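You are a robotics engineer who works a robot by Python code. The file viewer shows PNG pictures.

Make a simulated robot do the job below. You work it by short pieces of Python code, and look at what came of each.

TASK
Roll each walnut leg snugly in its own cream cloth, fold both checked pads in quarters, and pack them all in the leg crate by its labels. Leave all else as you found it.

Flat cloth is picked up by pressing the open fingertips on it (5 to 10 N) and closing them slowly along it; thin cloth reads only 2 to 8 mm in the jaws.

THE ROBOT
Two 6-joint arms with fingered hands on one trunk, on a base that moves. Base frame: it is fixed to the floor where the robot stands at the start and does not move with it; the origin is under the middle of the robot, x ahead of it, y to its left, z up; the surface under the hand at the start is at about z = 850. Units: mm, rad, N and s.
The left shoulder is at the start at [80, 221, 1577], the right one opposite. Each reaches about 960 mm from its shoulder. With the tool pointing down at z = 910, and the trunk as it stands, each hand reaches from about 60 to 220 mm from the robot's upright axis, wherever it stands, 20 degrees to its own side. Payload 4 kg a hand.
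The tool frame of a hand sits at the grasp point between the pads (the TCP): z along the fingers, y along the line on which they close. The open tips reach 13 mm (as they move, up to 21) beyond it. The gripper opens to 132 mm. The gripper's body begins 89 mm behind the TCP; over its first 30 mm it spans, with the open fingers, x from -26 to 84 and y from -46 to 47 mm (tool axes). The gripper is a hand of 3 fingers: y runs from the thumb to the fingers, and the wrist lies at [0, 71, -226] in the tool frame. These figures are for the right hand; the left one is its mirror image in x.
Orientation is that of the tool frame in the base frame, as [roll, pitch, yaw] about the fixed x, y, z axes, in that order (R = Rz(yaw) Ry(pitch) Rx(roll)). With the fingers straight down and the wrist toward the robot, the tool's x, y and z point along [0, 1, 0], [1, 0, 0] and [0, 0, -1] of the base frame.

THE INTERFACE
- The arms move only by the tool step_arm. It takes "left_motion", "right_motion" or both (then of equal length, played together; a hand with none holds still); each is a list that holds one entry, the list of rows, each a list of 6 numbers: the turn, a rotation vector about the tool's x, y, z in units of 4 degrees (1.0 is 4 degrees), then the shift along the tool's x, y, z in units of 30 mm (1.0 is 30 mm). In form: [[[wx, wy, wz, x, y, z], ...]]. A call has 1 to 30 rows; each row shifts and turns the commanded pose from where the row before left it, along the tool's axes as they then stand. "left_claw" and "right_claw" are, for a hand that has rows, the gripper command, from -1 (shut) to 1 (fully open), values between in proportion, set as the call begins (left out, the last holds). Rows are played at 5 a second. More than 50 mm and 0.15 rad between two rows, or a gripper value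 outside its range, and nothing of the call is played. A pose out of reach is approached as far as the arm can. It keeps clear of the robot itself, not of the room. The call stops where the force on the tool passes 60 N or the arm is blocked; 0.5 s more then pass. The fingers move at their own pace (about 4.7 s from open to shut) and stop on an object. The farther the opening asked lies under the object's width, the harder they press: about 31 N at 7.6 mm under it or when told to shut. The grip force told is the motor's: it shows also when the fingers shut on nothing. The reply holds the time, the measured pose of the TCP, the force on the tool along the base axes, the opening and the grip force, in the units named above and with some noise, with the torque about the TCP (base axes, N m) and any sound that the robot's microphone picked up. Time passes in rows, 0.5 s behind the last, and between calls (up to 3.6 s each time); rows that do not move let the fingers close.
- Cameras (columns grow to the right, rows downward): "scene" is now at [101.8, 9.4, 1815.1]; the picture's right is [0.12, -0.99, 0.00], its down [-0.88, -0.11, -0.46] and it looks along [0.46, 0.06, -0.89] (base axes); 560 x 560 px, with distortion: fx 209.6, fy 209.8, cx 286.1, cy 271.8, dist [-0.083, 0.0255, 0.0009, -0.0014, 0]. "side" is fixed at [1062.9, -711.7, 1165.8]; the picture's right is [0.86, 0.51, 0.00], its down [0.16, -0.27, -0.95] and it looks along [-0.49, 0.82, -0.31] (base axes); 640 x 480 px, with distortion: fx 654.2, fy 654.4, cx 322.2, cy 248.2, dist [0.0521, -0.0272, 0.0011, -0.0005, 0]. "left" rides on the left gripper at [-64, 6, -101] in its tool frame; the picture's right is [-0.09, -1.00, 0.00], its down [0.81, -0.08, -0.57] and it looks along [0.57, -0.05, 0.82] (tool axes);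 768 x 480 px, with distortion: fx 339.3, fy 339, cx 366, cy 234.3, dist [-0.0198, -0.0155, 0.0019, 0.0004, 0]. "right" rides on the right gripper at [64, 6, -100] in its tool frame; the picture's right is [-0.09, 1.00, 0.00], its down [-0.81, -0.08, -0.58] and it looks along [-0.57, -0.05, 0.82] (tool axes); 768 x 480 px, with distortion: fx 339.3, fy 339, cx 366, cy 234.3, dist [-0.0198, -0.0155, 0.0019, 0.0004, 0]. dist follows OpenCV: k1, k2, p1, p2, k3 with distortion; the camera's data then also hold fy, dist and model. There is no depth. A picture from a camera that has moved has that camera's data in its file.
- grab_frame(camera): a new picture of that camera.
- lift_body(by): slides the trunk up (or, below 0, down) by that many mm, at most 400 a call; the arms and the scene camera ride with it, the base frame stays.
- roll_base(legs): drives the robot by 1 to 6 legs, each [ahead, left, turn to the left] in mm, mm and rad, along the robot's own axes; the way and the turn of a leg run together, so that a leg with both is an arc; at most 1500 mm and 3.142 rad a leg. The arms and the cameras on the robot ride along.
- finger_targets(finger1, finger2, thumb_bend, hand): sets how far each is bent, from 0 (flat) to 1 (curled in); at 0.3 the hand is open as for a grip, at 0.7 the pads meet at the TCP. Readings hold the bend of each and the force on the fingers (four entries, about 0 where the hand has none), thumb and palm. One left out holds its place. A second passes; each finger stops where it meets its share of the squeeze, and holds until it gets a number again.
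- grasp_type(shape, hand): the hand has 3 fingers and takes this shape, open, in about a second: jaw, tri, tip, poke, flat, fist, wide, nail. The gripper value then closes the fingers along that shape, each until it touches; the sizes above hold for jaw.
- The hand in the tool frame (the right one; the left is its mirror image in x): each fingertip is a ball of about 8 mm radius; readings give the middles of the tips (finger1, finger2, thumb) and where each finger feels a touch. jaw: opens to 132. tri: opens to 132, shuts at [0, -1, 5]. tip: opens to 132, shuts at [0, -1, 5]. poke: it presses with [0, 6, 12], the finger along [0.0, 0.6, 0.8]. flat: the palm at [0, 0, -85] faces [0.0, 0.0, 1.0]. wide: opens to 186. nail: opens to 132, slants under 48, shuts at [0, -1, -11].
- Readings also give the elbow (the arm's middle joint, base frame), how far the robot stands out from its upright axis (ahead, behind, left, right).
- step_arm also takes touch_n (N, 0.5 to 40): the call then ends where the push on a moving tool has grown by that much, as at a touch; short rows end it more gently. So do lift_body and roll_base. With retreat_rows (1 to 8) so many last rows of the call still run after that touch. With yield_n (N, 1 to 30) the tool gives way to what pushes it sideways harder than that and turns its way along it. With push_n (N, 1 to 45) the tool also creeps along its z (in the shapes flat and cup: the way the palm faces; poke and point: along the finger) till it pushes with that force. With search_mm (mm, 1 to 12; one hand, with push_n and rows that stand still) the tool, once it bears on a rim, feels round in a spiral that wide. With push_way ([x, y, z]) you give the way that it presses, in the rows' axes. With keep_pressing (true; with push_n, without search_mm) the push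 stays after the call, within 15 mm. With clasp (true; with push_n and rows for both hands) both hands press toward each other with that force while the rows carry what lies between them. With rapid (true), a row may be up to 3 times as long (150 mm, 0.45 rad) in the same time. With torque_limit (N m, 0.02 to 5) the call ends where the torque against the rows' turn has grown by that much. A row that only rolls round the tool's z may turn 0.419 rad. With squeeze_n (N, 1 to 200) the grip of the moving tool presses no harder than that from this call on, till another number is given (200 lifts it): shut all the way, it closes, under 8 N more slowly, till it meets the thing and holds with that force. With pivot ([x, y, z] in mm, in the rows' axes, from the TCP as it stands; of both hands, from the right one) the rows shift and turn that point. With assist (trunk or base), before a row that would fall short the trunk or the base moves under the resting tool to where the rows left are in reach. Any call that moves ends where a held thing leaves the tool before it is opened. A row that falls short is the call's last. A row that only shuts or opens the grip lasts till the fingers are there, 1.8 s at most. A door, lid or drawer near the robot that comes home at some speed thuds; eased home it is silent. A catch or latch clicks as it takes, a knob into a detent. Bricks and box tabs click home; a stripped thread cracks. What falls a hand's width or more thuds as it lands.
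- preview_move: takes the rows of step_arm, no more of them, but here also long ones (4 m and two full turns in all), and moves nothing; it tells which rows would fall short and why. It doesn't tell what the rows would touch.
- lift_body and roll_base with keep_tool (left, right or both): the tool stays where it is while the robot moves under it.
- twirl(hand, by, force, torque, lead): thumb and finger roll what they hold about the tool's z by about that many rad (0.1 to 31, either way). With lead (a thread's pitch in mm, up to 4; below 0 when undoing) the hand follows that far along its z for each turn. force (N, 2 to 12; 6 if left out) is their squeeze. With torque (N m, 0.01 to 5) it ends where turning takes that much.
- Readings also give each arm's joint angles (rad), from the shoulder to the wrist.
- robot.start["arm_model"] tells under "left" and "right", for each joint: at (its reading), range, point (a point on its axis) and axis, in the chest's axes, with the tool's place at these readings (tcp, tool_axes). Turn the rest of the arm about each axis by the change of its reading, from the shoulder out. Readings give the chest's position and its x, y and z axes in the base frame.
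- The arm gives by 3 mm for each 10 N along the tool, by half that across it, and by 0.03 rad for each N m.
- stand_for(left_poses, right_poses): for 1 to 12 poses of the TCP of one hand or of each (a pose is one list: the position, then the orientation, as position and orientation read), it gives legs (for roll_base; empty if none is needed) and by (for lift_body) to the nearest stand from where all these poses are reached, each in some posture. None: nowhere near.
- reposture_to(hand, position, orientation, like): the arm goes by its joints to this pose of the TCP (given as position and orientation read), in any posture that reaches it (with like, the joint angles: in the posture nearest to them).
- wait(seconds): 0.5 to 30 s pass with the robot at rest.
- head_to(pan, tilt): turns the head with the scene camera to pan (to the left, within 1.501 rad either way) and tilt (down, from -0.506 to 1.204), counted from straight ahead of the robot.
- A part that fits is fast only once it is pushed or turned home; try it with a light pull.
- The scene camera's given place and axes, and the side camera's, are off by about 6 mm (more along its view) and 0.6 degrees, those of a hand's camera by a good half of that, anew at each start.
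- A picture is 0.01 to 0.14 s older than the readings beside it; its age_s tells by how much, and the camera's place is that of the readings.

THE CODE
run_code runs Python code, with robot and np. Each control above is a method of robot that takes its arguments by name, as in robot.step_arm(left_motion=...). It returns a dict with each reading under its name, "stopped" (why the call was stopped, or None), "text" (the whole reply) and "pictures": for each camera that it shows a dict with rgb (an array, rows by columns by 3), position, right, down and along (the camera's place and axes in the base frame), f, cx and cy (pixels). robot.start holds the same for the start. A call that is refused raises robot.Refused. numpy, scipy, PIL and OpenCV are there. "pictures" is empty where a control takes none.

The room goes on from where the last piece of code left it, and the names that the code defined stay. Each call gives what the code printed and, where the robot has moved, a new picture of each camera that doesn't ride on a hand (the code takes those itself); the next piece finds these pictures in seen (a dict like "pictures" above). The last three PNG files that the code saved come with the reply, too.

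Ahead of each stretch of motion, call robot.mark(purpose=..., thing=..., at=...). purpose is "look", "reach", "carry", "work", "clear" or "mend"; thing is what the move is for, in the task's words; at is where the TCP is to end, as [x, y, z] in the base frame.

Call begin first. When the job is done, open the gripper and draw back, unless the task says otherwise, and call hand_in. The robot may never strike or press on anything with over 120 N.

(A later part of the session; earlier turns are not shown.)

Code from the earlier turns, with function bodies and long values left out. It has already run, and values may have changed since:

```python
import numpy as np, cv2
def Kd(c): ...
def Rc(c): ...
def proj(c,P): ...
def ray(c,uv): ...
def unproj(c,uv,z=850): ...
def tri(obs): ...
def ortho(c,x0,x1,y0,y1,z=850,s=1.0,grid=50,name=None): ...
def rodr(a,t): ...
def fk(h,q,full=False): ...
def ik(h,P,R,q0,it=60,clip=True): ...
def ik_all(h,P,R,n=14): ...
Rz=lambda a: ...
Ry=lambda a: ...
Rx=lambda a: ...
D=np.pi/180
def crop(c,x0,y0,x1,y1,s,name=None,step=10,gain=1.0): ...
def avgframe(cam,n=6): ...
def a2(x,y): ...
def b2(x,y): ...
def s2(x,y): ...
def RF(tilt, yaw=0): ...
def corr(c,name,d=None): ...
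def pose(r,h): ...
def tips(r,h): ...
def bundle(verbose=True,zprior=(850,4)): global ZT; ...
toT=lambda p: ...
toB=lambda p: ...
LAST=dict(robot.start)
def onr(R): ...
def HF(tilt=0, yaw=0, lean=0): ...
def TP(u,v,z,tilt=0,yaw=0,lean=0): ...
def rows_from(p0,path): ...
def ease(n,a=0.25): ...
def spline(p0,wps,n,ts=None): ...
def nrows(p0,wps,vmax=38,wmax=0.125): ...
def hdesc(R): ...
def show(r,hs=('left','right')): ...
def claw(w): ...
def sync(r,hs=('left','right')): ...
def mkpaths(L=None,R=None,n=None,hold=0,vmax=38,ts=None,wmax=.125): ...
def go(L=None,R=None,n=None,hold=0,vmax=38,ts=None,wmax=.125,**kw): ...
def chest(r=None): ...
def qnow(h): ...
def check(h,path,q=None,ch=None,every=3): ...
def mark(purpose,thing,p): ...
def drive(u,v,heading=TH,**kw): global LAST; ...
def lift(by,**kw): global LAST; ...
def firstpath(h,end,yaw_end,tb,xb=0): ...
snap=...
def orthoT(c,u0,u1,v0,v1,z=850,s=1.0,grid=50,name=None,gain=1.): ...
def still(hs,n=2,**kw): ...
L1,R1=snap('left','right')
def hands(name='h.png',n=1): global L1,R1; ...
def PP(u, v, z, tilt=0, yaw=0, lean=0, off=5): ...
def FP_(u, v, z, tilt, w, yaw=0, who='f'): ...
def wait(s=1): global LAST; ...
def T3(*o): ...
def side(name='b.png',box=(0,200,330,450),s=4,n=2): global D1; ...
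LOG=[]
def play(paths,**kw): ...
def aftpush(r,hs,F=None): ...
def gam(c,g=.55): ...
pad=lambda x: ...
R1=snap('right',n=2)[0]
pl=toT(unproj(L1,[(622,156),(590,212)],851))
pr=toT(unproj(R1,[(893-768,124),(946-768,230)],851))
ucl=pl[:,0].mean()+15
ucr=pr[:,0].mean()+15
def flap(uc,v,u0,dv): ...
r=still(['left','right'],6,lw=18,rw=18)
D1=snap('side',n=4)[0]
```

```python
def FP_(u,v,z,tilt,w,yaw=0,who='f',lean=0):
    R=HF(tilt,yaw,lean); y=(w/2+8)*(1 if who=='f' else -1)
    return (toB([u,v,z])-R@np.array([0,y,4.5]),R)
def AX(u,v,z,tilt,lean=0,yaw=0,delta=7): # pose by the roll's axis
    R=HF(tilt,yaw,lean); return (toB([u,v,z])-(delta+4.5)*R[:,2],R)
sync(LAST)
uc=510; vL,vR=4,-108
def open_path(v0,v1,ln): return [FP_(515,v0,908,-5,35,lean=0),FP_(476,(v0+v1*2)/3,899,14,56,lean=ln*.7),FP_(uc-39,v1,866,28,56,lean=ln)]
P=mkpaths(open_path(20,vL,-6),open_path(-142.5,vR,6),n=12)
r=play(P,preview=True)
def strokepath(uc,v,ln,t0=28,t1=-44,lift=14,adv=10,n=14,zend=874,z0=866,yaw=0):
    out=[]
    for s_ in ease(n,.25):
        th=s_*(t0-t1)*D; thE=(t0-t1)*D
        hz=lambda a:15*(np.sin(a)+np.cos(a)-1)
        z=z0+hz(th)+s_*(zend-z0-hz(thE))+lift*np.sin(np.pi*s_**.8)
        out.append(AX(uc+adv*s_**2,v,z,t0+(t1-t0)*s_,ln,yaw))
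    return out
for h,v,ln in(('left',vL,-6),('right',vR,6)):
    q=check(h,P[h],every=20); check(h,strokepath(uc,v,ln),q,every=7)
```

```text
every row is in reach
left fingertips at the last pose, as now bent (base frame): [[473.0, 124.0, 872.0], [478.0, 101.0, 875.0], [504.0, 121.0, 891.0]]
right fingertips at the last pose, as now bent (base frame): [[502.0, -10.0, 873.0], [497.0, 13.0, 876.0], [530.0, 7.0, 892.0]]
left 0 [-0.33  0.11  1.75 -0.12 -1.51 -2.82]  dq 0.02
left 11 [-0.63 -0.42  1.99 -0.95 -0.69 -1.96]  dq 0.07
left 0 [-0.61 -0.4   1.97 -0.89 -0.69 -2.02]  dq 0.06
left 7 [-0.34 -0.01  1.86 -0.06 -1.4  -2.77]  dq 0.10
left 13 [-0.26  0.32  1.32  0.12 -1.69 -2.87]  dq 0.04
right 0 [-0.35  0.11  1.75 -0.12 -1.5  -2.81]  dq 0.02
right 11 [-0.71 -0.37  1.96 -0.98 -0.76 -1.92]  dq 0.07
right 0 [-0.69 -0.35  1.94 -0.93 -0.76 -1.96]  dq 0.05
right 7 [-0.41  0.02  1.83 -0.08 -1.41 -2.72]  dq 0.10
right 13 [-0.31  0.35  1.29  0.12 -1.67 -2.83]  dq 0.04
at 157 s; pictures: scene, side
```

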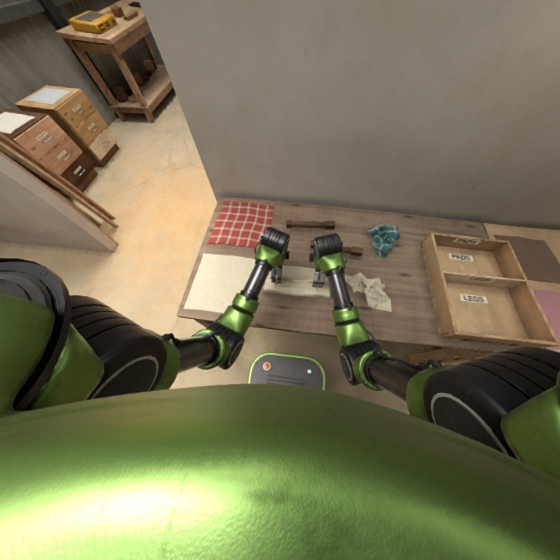

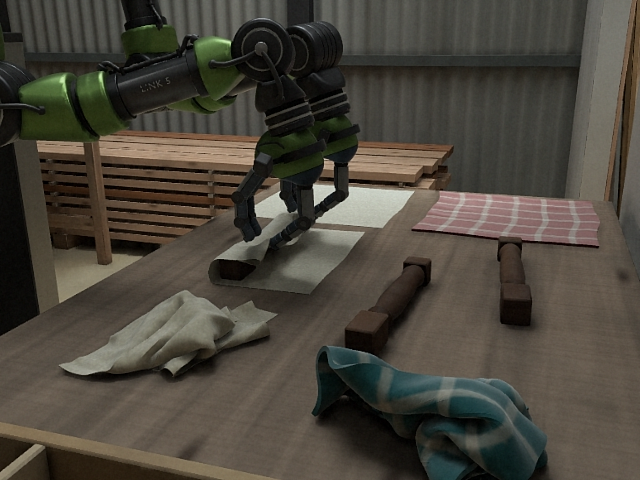

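```python
mark('work','walnut leg in its cream cloth',P['left'][-1])
r=play(P,lw=56,rw=56)
print(toT(tips(LAST,'left')),toT(tips(LAST,'right')))
def side2(box=(170,190,380,305),s=7,name='b.png',n=2):
    global D1
    D1=snap('side',n=n)[0]; crop(gam(D1,.7),*box,s,name)
hands(); side2()
```

```text
t 159.6 stopped None
  left [500.7   6.  886.3] tilt,yaw,lean [28.2  0.1 -5.8] err [ 0.1 -0.2 -0.5] F [-0.7  0.6 -1.6] w 55.6 g 0.1 ff [0.0, 0.0, 0.1, 0.0, 0.1, 0.1]
  right [ 499.9 -109.6  886.8] tilt,yaw,lean [28.1  0.   5.7] err [-0.7  0.6  0. ] F [-0.1 -1.7  1.2] w 55.9 g 0.1 ff [0.0, 0.0, 0.0, 0.0, 0.0, 0.0]
   ["left joints allow a turn about the tool's z of: [0.349, -2.269]", "right joints allow a turn about the tool's z of: [2.094, -0.349]"]
[[470.79  16.15 864.1 ]
 [471.12  -8.18 866.06]
 [535.86   7.49 901.1 ]] [[ 470.38 -119.71  863.31]
 [ 469.88  -94.97  867.13]
 [ 534.77 -110.97  900.89]]
at 160 s; pictures: scene, side, h.png, b.png
```

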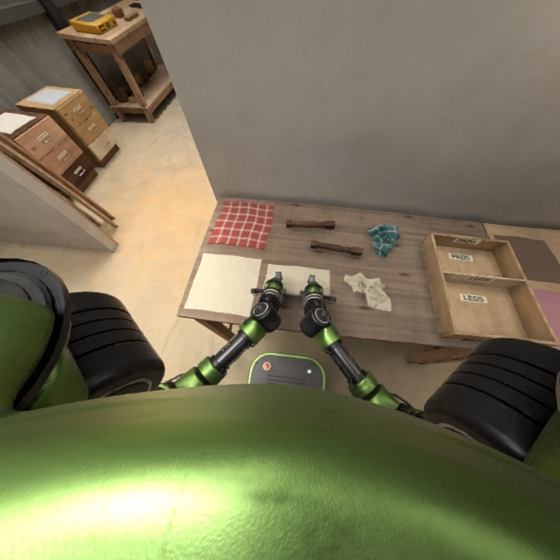

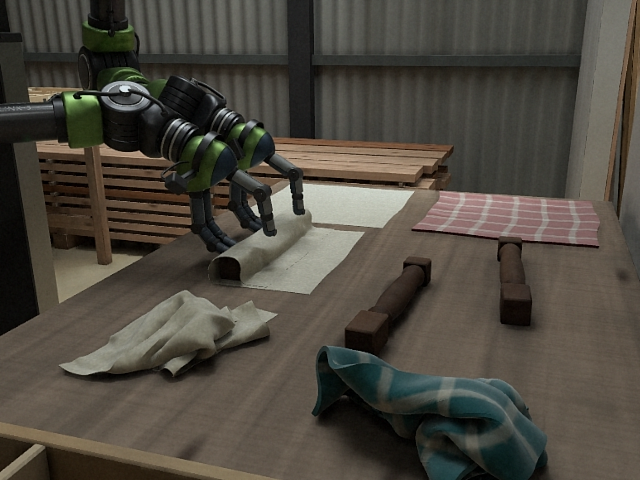

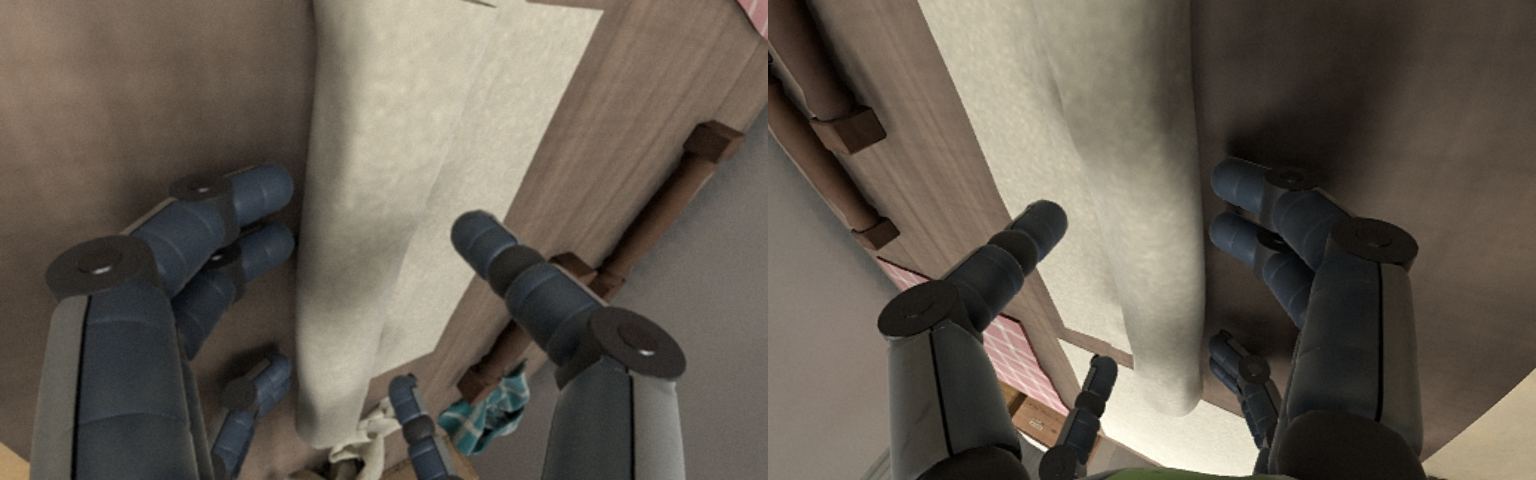

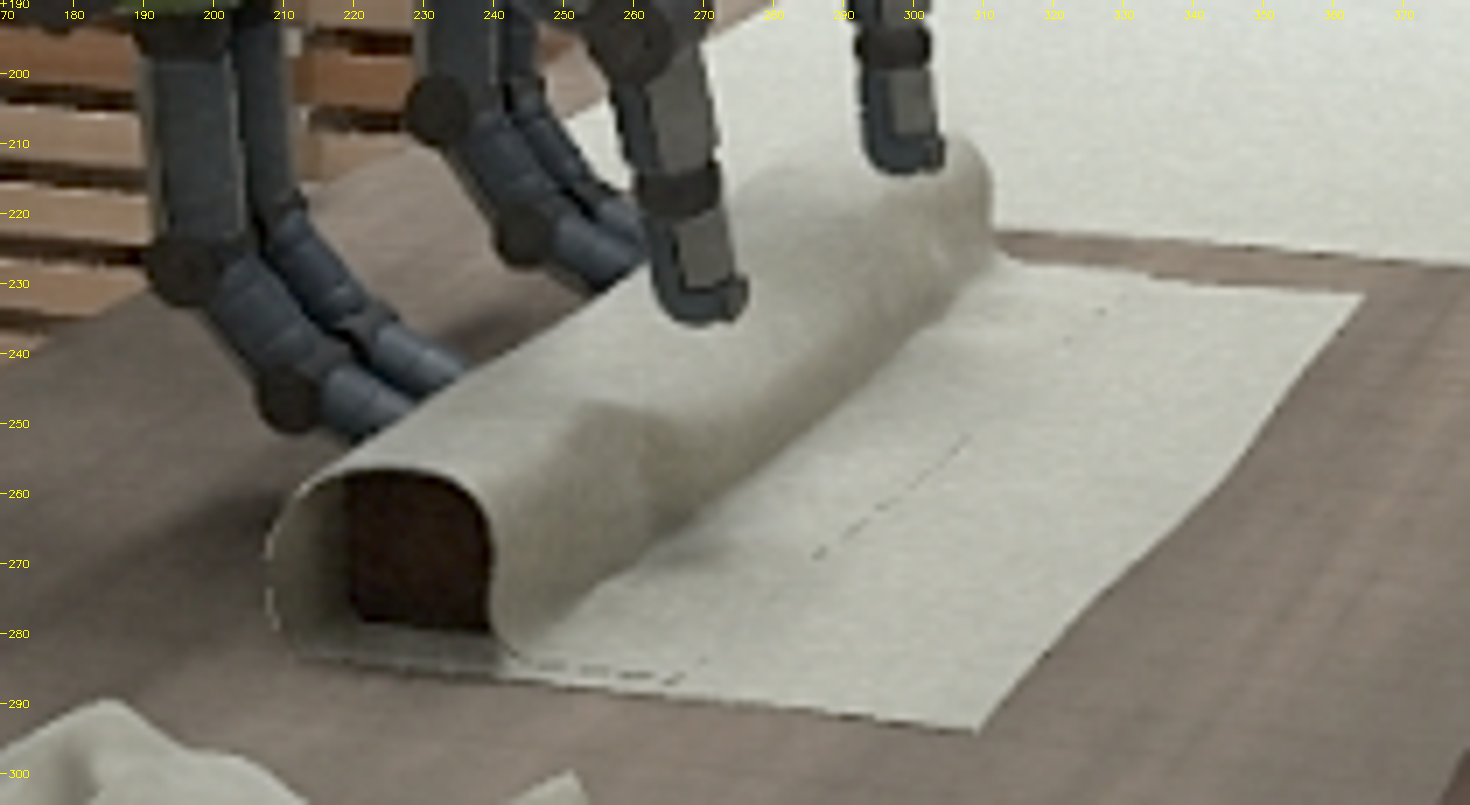

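```python
def revpath(uc,v,ln,t0=-24,t1=43,back=35,n=13,z0=866):
    out=[]
    for s_ in ease(n,.25):
        th=s_*(t1-t0)*D
        out.append(AX(uc-back*s_,v,z0+15*(np.sin(th)+np.cos(th)-1)+2.5*min(1,3*s_),t0+(t1-t0)*s_,ln))
    return out
def op(v,ln): return [FP_(473,v,881,0,54,lean=ln),FP_(545,v,866.5,-24,52,who='t',lean=ln)]
P=mkpaths(op(vL,-6),op(vR,6),n=10)
PP2={h:P[h]+[AX(uc,v,866,-24,ln)]+revpath(uc,v,ln) for h,v,ln in(('left',vL,-6),('right',vR,6))}
r=play(PP2,preview=True)
for h in PP2: check(h,PP2[h],every=8)
```

```text
every row is in reach
left fingertips at the last pose, as now bent (base frame): [[431.0, 111.0, 851.0], [436.0, 88.0, 854.0], [484.0, 117.0, 903.0]]
right fingertips at the last pose, as now bent (base frame): [[459.0, -17.0, 853.0], [454.0, 6.0, 855.0], [509.0, 1.0, 904.0]]
left 0 [-0.61 -0.4   2.   -0.86 -0.71 -2.05]  dq 0.10
left 8 [-0.31  0.07  1.74 -0.   -1.48 -2.81]  dq 0.06
left 16 [-0.48 -0.27  2.02 -0.33 -1.   -2.55]  dq 0.12
left 23 [-0.89 -0.51  1.88 -1.57 -0.88 -1.31]  dq 0.05
right 0 [-0.69 -0.36  1.97 -0.9  -0.77 -2.  ]  dq 0.08
right 8 [-0.38  0.09  1.71 -0.02 -1.47 -2.75]  dq 0.06
right 16 [-0.55 -0.23  1.99 -0.38 -1.03 -2.48]  dq 0.11
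right 23 [-0.97 -0.46  1.85 -1.54 -0.94 -1.34]  dq 0.05
at 160 s; pictures: scene, side
```

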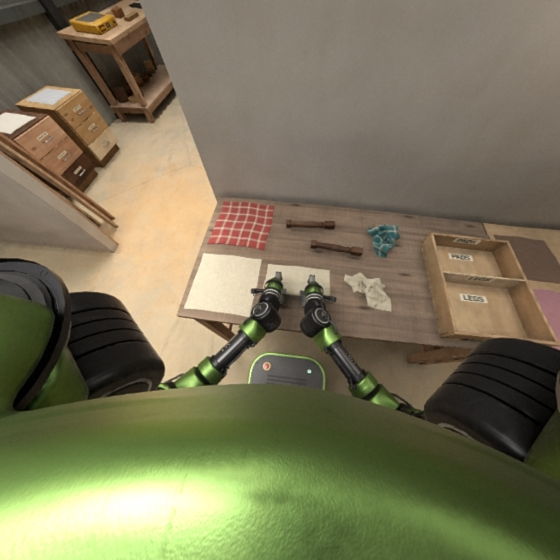

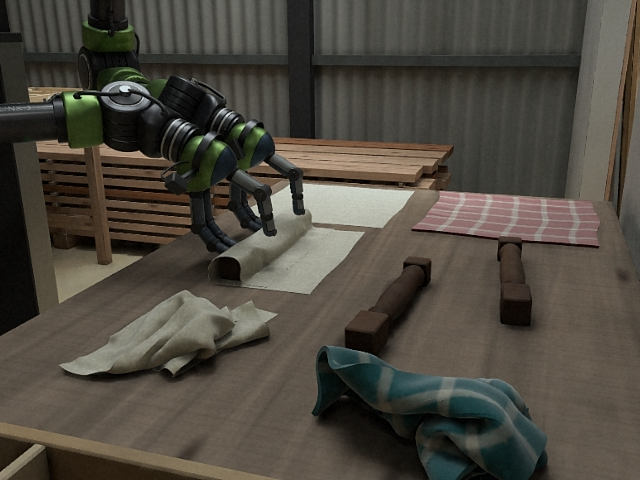

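```python
mark('mend','walnut leg in its cream cloth',AX(uc,vL,866,-24,-6))
r=play(P,lw=52,rw=52,quiet=True)
r=go(L=AX(uc,vL,867,-24,-6),R=AX(uc,vR,867,-24,6),n=6,hold=1,lw=0,rw=0,squeeze_n=8)
print(toT(tips(LAST,'left')),toT(tips(LAST,'right')))
hands(); side2()
```

```text
t 165.3 stopped None
  left [517.5   5.2 885. ] tilt,yaw,lean [-23.6  -0.1  -5.8] err [2.8 0.1 7.6] F [ 2.5  2.  19.3] w 15.6 g 5.4 ff [0.2, 0.2, 0.0, 0.0, 0.4, 0.0]
  right [ 516.  -110.4  885. ] tilt,yaw,lean [-24.2   0.    5.8] err [ 1.3 -1.3  7.6] F [ 0.1 -4.6 20. ] w 16.6 g 5.0 ff [1.4, 0.4, 0.0, 0.0, 0.8, 0.0]
   ['left_touch: [-, -, [-0.3, -7.9, 10.4]]', 'right_touch: [[11.5, 13.2, 10.9], [-11.2, 10.0, 11.4], [0.1, -12.4, 9.6]]', "left joints allow a turn about the tool's z of: [0.175, -1.222]", "right joints allow a turn about the tool's z of: [1.047, -0.175]"]
[[499.05  17.2  886.03]
 [500.79  -6.35 886.78]
 [528.63   4.04 877.92]] [[ 496.54 -122.78  885.62]
 [ 500.03  -98.76  886.62]
 [ 530.58 -109.12  874.17]]
at 165 s; pictures: scene, side, h.png, b.png
```

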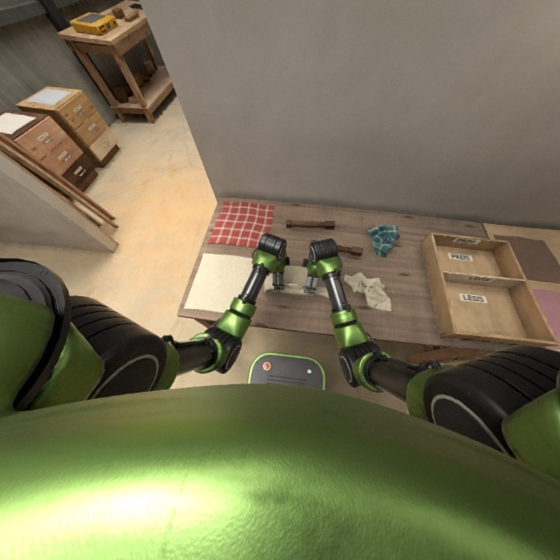

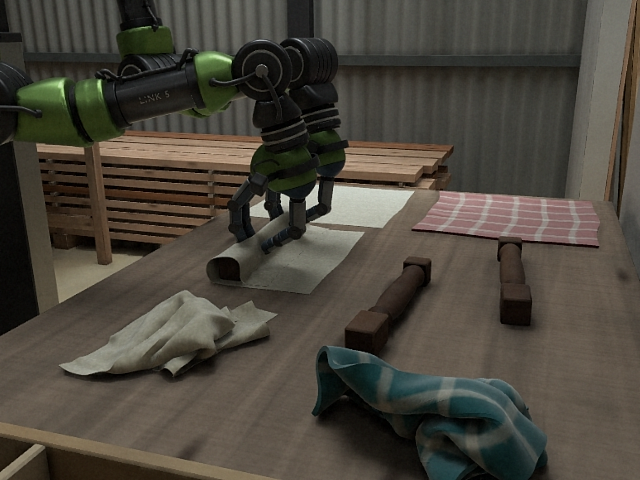

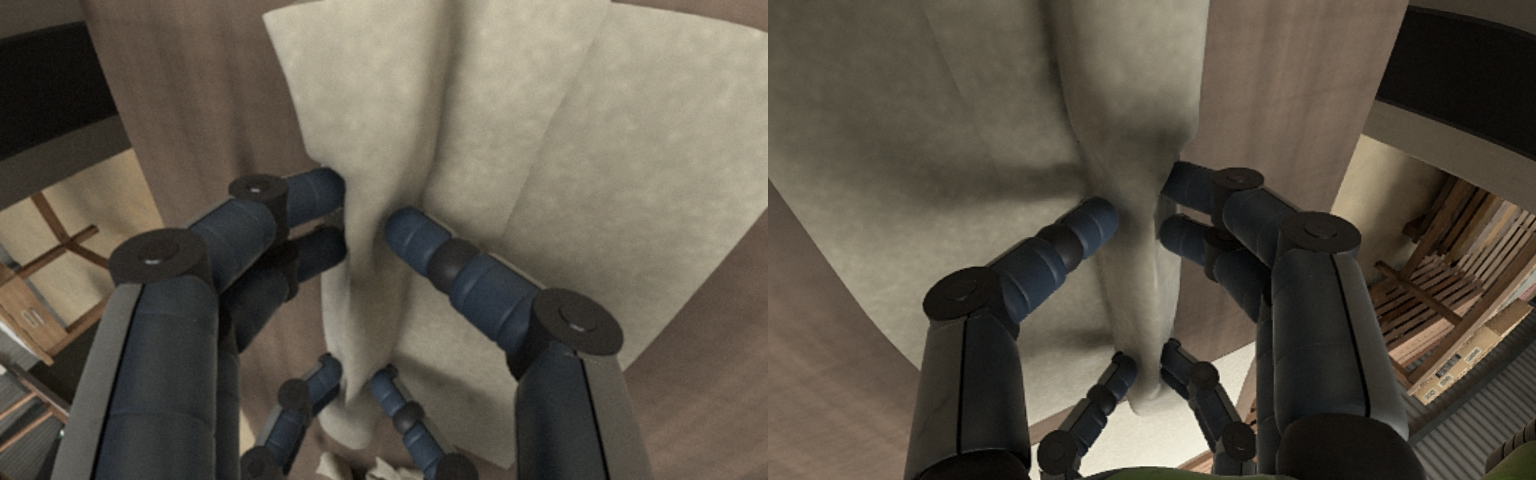

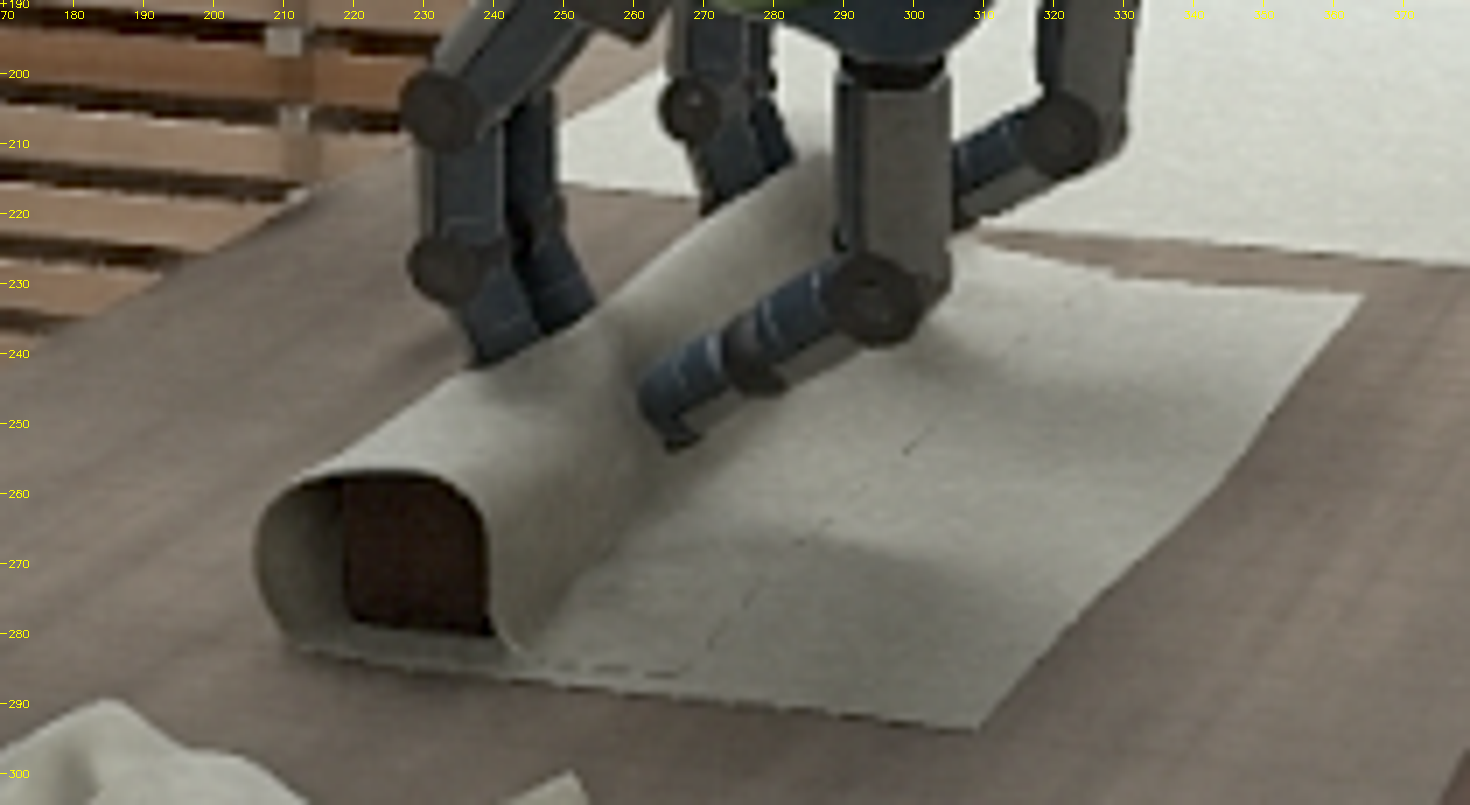

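```python
def both(f): return dict(L=f(vL,-6),R=f(vR,6))
P={h:[AX(uc+1.5,v,873,-24,ln),AX(uc+1.5,v,874,-24,ln),AX(uc+1,v,873,-24,ln),AX(uc,v,870,-24,ln),AX(uc,v,867.5,-24,ln),AX(uc,v,867,-24,ln)] for h,v,ln in(('left',vL,-6),('right',vR,6))}
r=play(P,lw=36,rw=36)
print(toT(tips(LAST,'left')),toT(tips(LAST,'right')))
r=still(['left','right'],3,lw=0,rw=0,squeeze_n=8)
print(toT(tips(LAST,'left')),toT(tips(LAST,'right')))
hands(); side2()
```

```text
t 167.3 stopped None
  left [515.3   5.6 877.3] tilt,yaw,lean [-23.9  -0.   -5.8] err [ 0.6  0.5 -0.1] F [ 1.  -1.7  0.8] w 37.7 g 0.1 ff [0.0, 0.0, 0.0, 0.0, 0.0, 0.0]
  right [ 514.7 -109.7  877.3] tilt,yaw,lean [-24.3  -0.    5.7] err [-0.  -0.6 -0.1] F [-0.3  0.2  0.1] w 35.9 g 0.0 ff [0.0, 0.0, 0.1, 0.1, 0.1, 0.0]
   ["left joints allow a turn about the tool's z of: [0.175, -1.222]", "right joints allow a turn about the tool's z of: [1.047, -0.175]"]
[[488.67  17.84 882.11]
 [489.06  -6.52 884.76]
 [537.74   3.75 863.38]] [[ 488.68 -121.98  881.19]
 [ 488.25  -97.67  885.34]
 [ 537.66 -108.22  861.92]]
t 169.0 stopped None
  left [515.    5.4 878. ] tilt,yaw,lean [-23.7  -0.   -5.8] err [0.3 0.4 0.6] F [-0.4 -0.4  3.7] w 22.9 g 8.2 ff [0.3, 0.3, 0.1, 0.0, 0.1, 0.0]
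  right [ 514.8 -109.7  878.2] tilt,yaw,lean [-24.1  -0.    5.7] err [ 0.1 -0.6  0.8] F [-0.3 -0.   3.1] w 22.4 g 8.6 ff [0.5, 0.1, 0.0, 0.1, 0.3, 0.1]
   ['left_mean force: [0.33, -0.56, 2.75]', 'right_mean force: [-0.35, -0.05, 2.07]', 'right_touch: [[12.6, 14.4, 8.1], -, [-0.1, -14.9, 8.2]]', "left joints allow a turn about the tool's z of: [0.175, -1.222]", "right joints allow a turn about the tool's z of: [1.047, -0.175]"]
[[493.25  17.65 879.28]
 [493.4   -5.67 881.27]
 [533.55   4.08 865.68]] [[ 492.75 -122.04  879.37]
 [ 493.01  -97.39  882.14]
 [ 533.61 -108.43  864.72]]
at 169 s; pictures: scene, side, h.png, b.png
```

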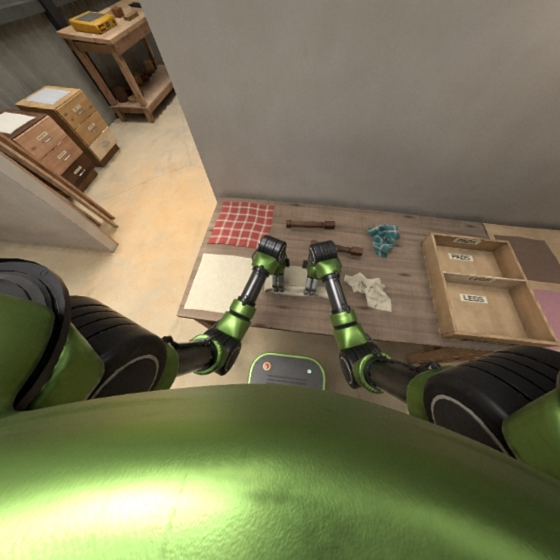

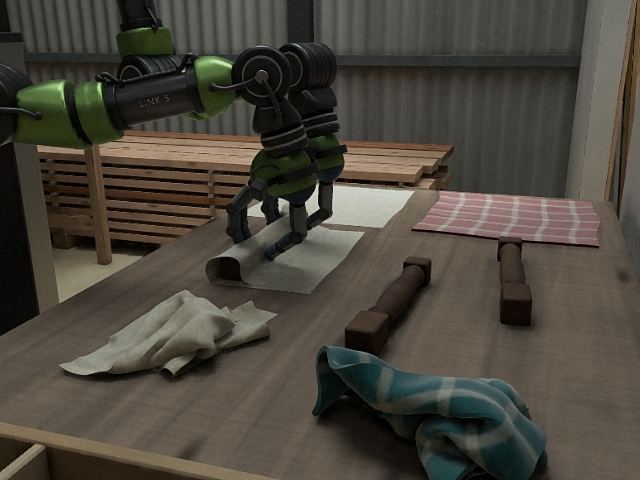

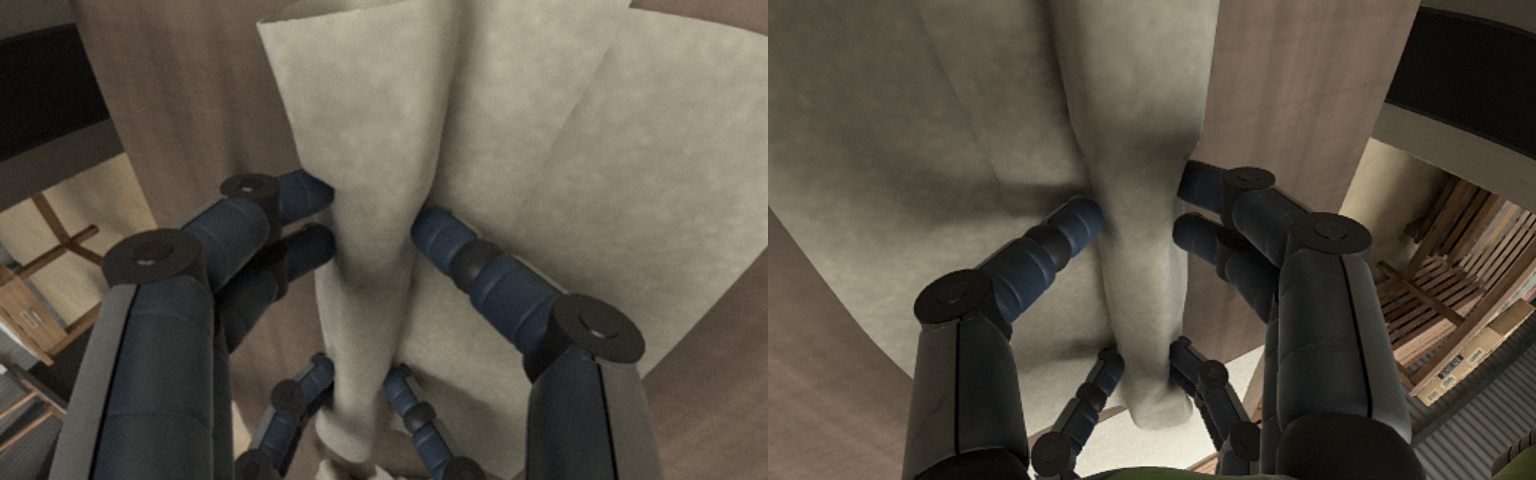

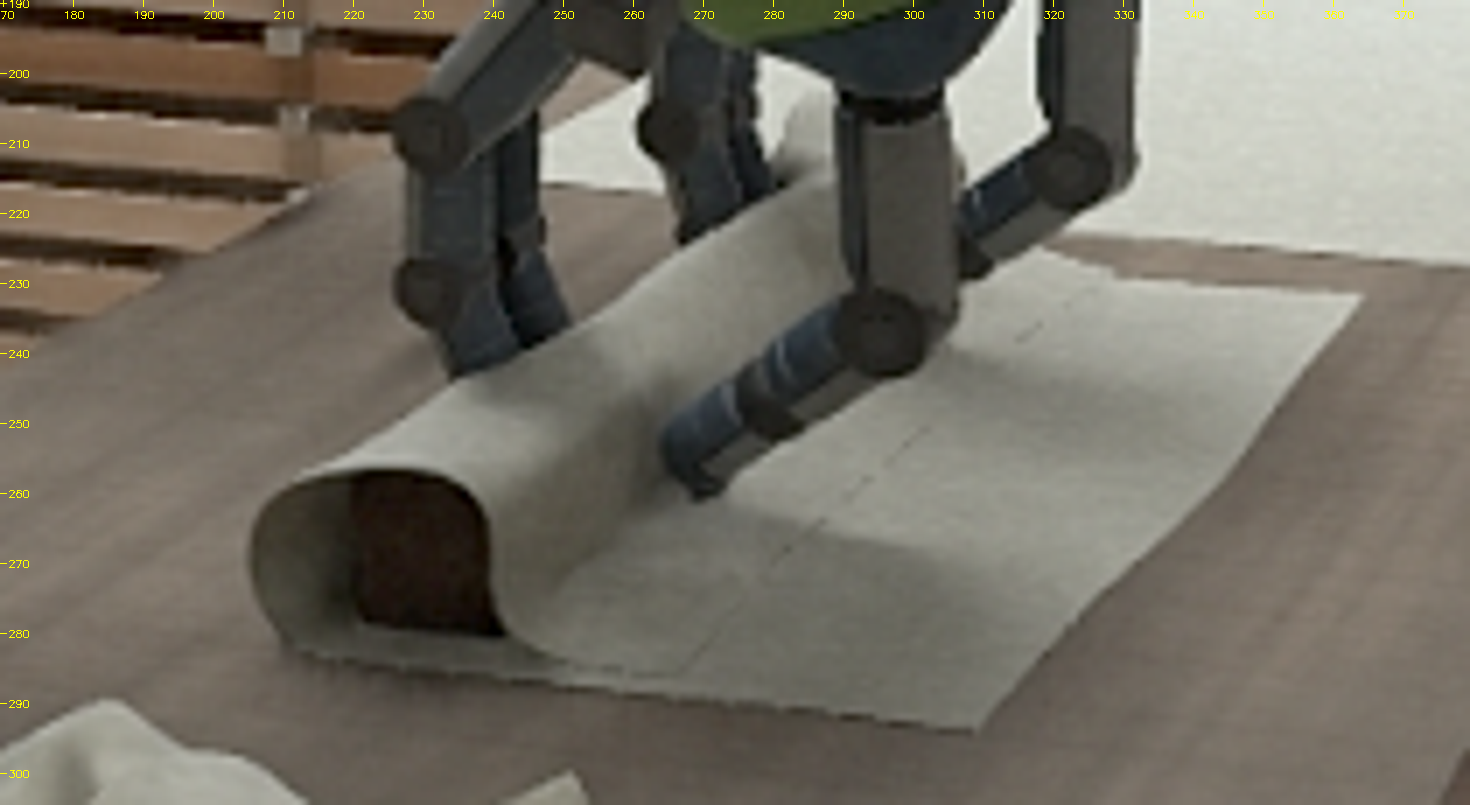

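```python
P={h:revpath(uc,v,ln,z0=867.5,back=38) for h,v,ln in(('left',vL,-6),('right',vR,6))}
mark('mend','walnut leg in its cream cloth',P['left'][-1])
r=play(P)
print(toT(tips(LAST,'left')),toT(tips(LAST,'right')))
hands(); side2(box=(150,190,360,305))
```

```text
t 173.0 stopped None
  left [464.2   4.9 883.1] tilt,yaw,lean [43.4 -0.1 -5.6] err [ 0.  -0.   0.1] F [-1.5  0.1  1. ] w 5.7 g 7.6 ff [0.1, 0.1, 0.0, 0.0, 1.5, 0.0]
  right [ 463.3 -109.6  883.9] tilt,yaw,lean [43.2  0.1  6. ] err [-0.8 -0.7  0.9] F [-0.1  0.3  3.7] w 6.5 g 7.6 ff [0.0, 0.0, 0.0, 0.0, 1.2, 0.0]
   ['left_touch: [-, -, [-4.8, -6.8, 11.9]]', 'right_touch: [-, -, [5.0, -6.9, 12.0]]', "left joints allow a turn about the tool's z of: [0.698, -5.236]", "right joints allow a turn about the tool's z of: [5.061, -0.698]"]
[[462.44  15.4  875.72]
 [461.42  -8.07 878.2 ]
 [470.43   4.72 886.84]] [[ 461.1  -121.31  874.79]
 [ 459.68  -96.44  878.29]
 [ 468.72 -109.8   887.96]]
at 173 s; pictures: scene, side, h.png, b.png
```

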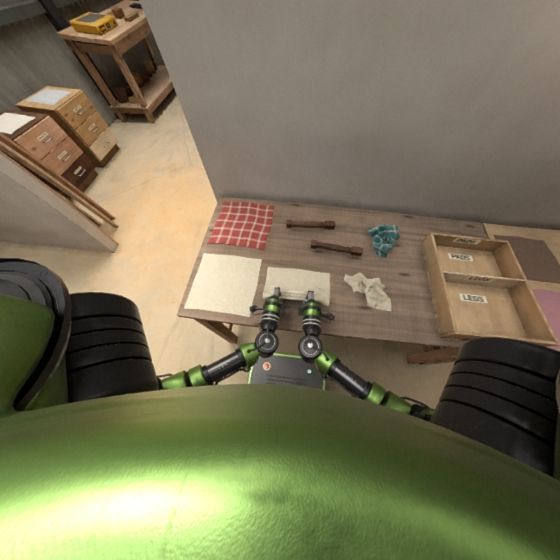

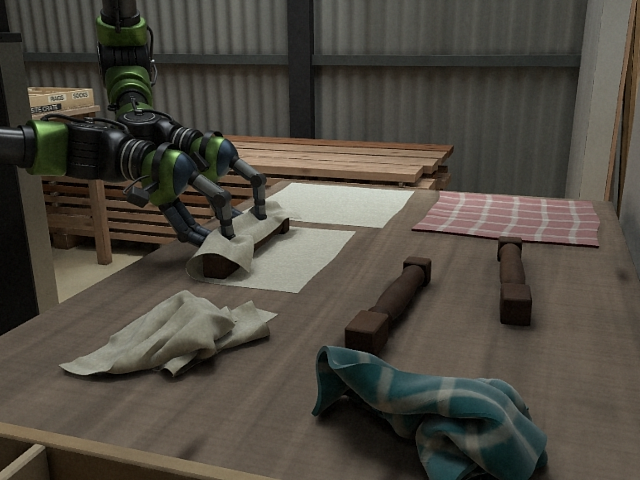

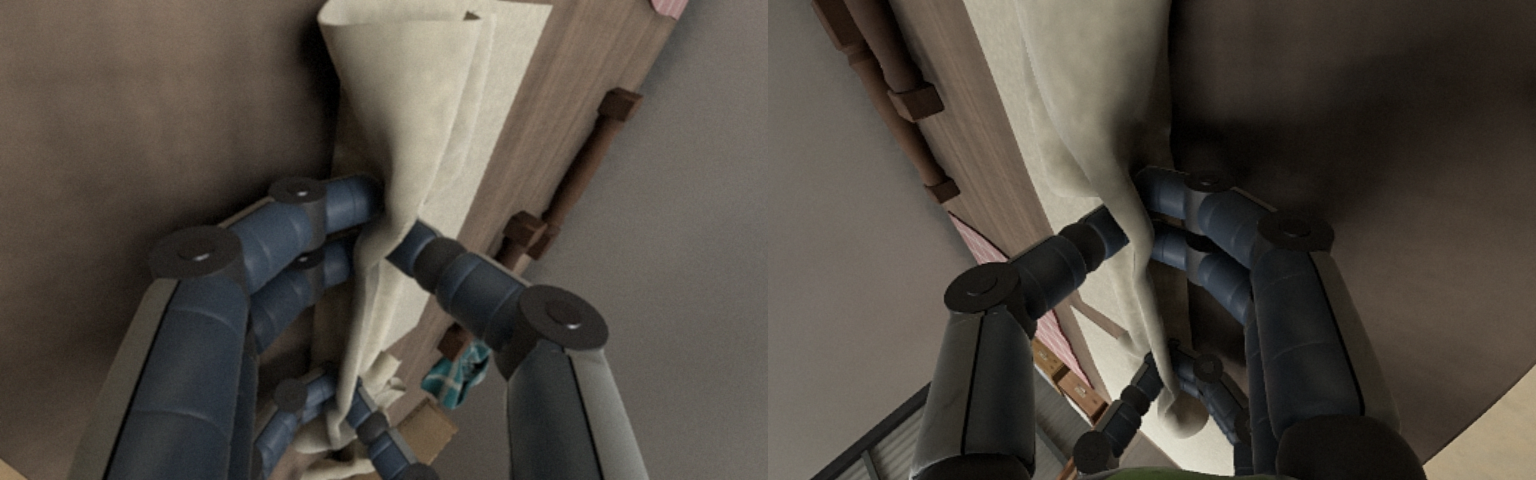

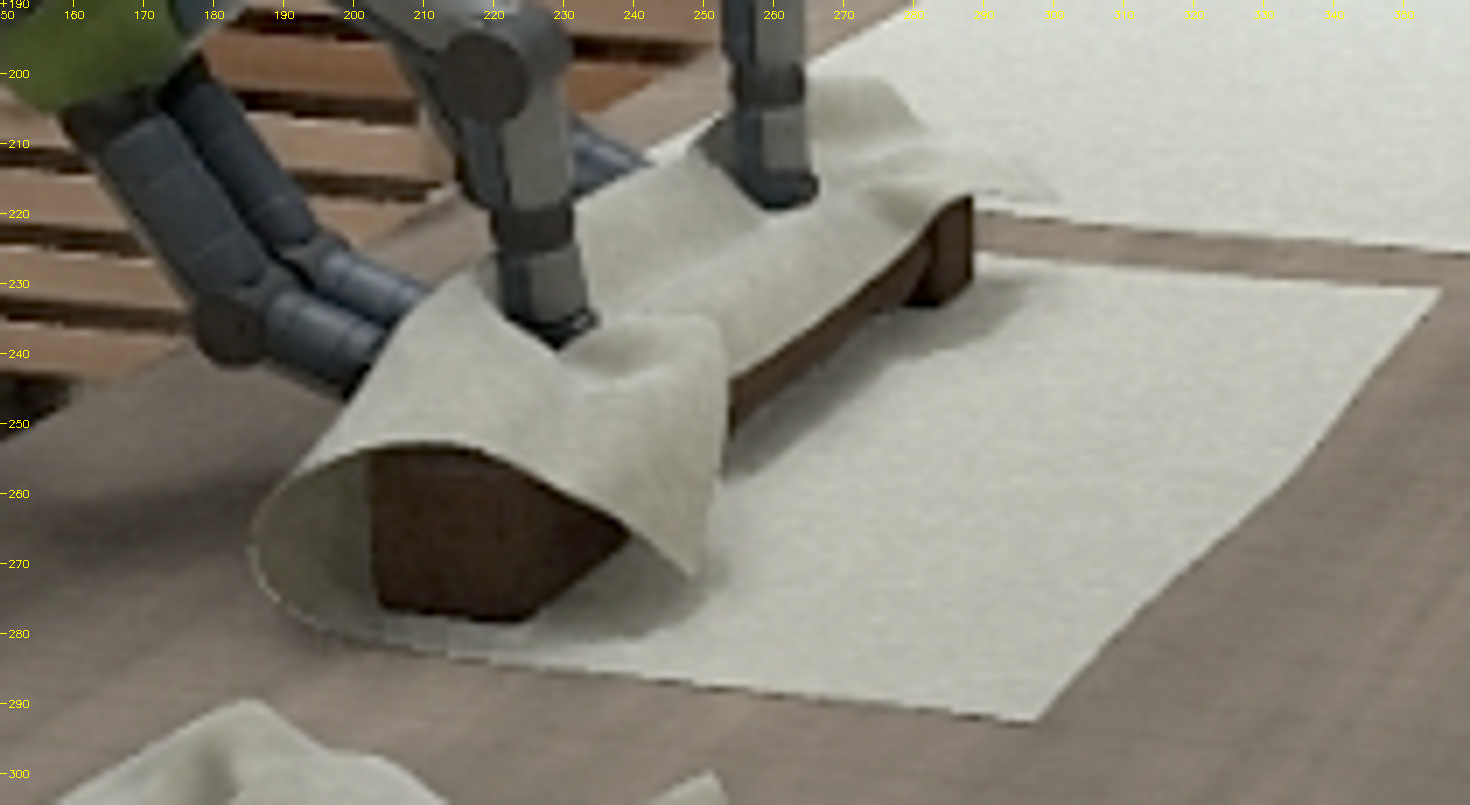

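```python
hands(n=2); side2()
S1=snap('scene',n=3)[0]
orthoT(S1,330,1020,-720,420,850,1.0,50,'o.png',1.2)
show(LAST)
```

```text
t 173.0 stopped None
  left [464.2   4.9 883.1] tilt,yaw,lean [43.4 -0.1 -5.6] err [ 0.  -0.   0.1] F [-1.5  0.1  1. ] w 5.7 g 7.6 ff [0.1, 0.1, 0.0, 0.0, 1.5, 0.0]
  right [ 463.3 -109.6  883.9] tilt,yaw,lean [43.2  0.1  6. ] err [-0.8 -0.7  0.9] F [-0.1  0.3  3.7] w 6.5 g 7.6 ff [0.0, 0.0, 0.0, 0.0, 1.2, 0.0]
   ['left_touch: [-, -, [-4.8, -6.8, 11.9]]', 'right_touch: [-, -, [5.0, -6.9, 12.0]]', "left joints allow a turn about the tool's z of: [0.698, -5.236]", "right joints allow a turn about the tool's z of: [5.061, -0.698]"]
at 173 s; pictures: h.png, b.png, o.png
```

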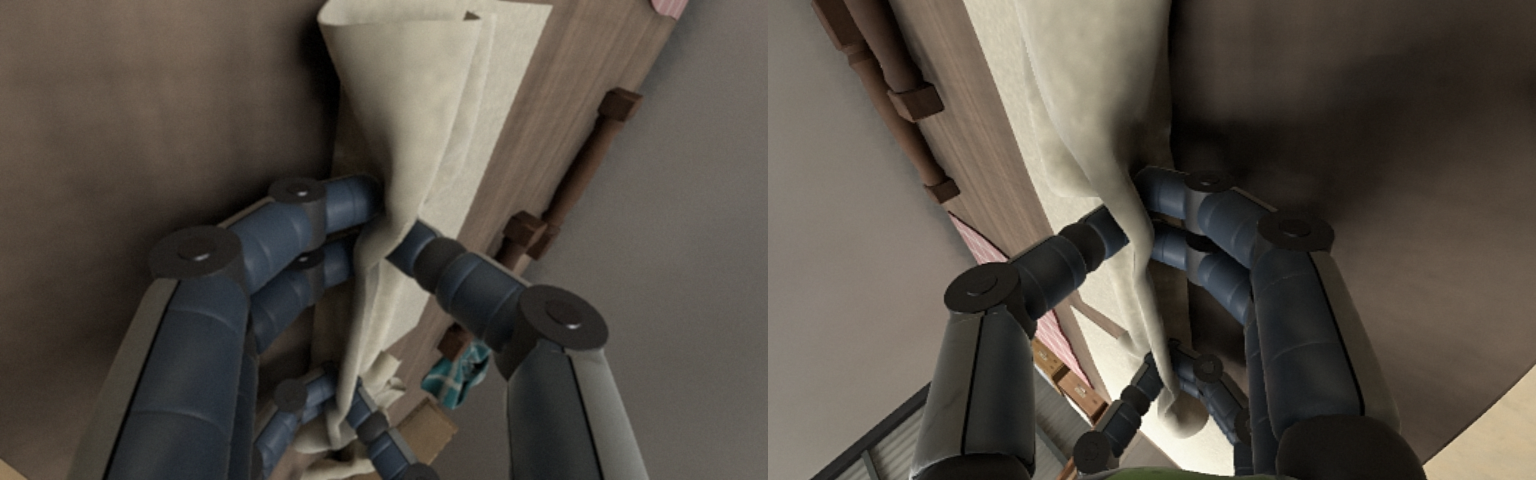

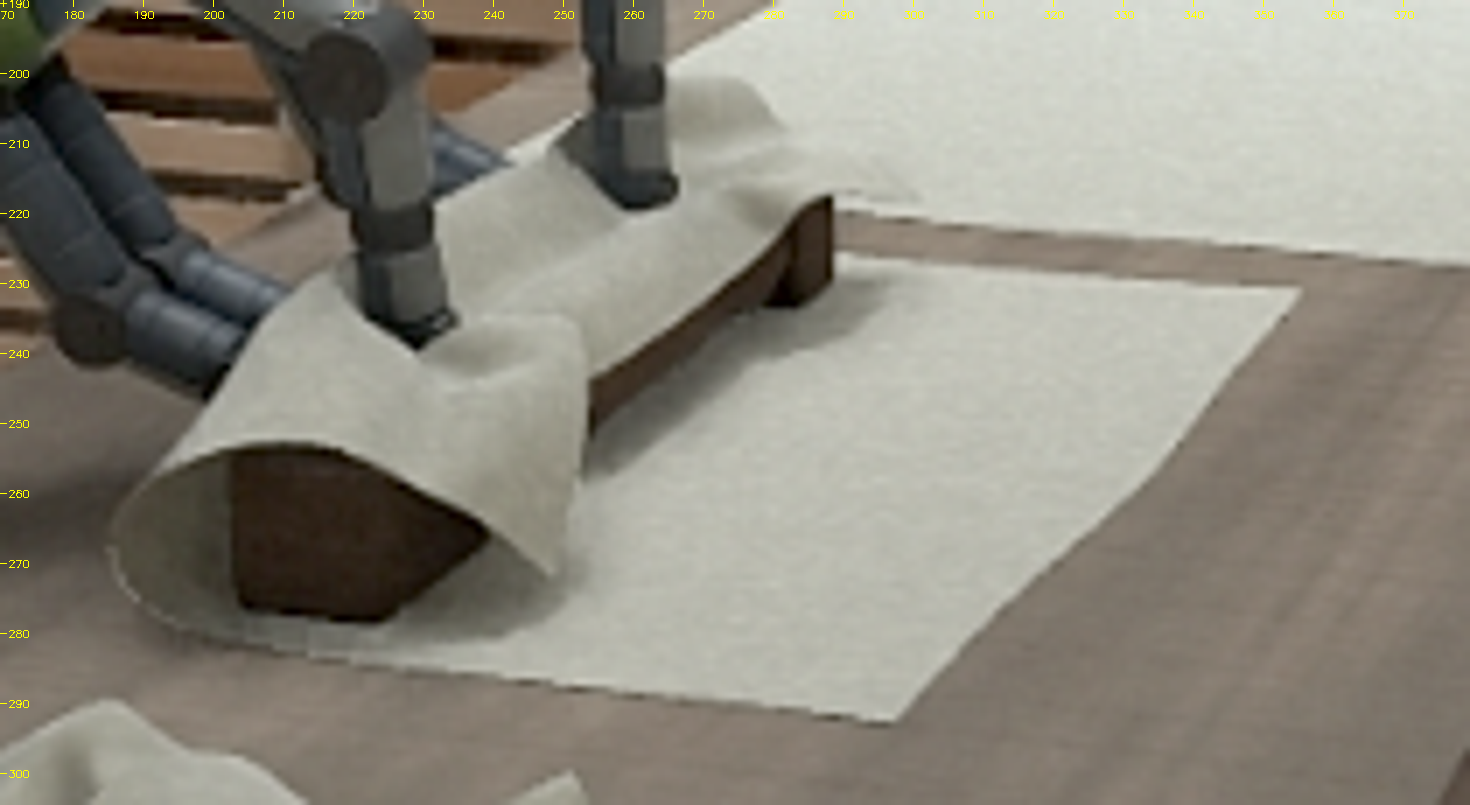

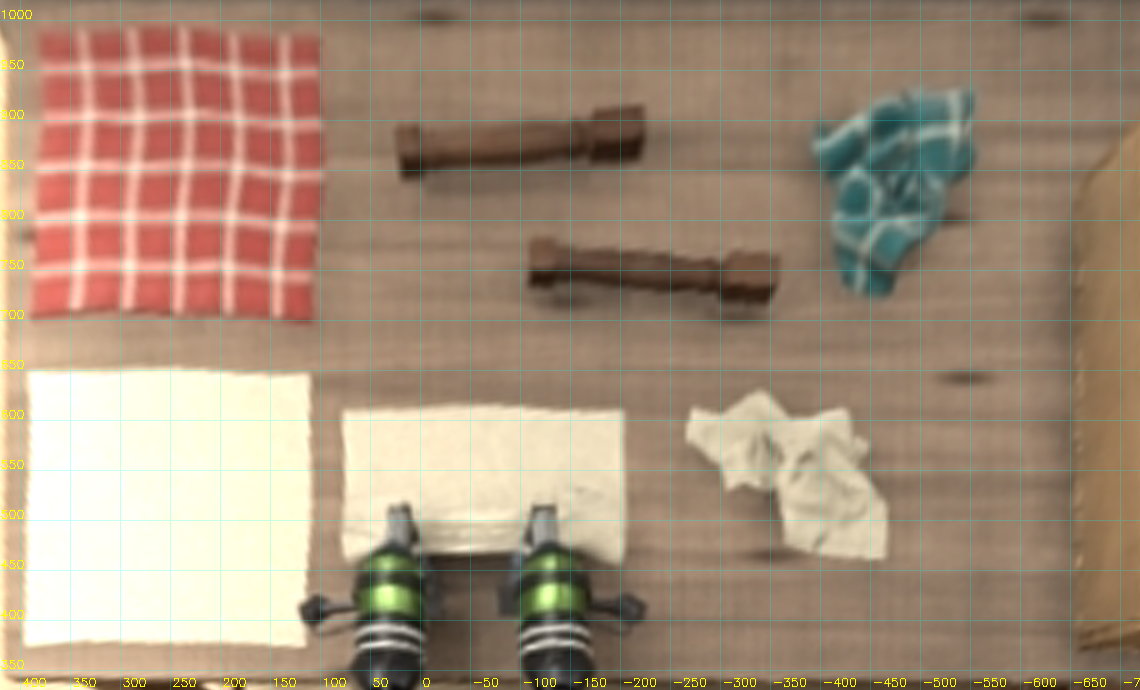

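```python
for r in LOG[-6:]:
    print(r['clock'])
    for h in('left','right'):
        p,R=pose(r,h); print('  ',h,toT(p).round(1),hdesc(R).round(0),'w',r[h+'_gripper_width'],'g',r[h+'_grip_force'],'tips',r[h+'_fingertips'],'touch',r[h+'_touch'],r[h+'_finger forces'],'F',toT(r[h+'_wrist_force']).round(1))
print([k for k in LAST.keys()])
for uv,z in [((203.5,276.5),852),((224,278),852),((288.5,231),852),((288.5,217.5),882),((297.5,292.5),851),((355,230.5),851),((202.5,254.5),882)]:
    print(uv,toT(unproj(D1,[uv],z)[0]).round(1))
```

```text
159.6
Traceback (most recent call last):
  File "code72", line 5, in <module>
    p,R=pose(r,h); print('  ',h,toT(p).round(1),hdesc(R).round(0),'w',r[h+'_gripper_width'],'g',r[h+'_grip_force'],'tips',r[h+'_fingertips'],'touch',r[h+'_touch'],r[h+'_finger forces'],'F',toT(r[h+'_wrist_force']).round(1))
                                                                                                                                                     ~^^^^^^^^^^^^
KeyError: 'left_touch'
at 173 s; pictures: none, as the robot has not moved
```

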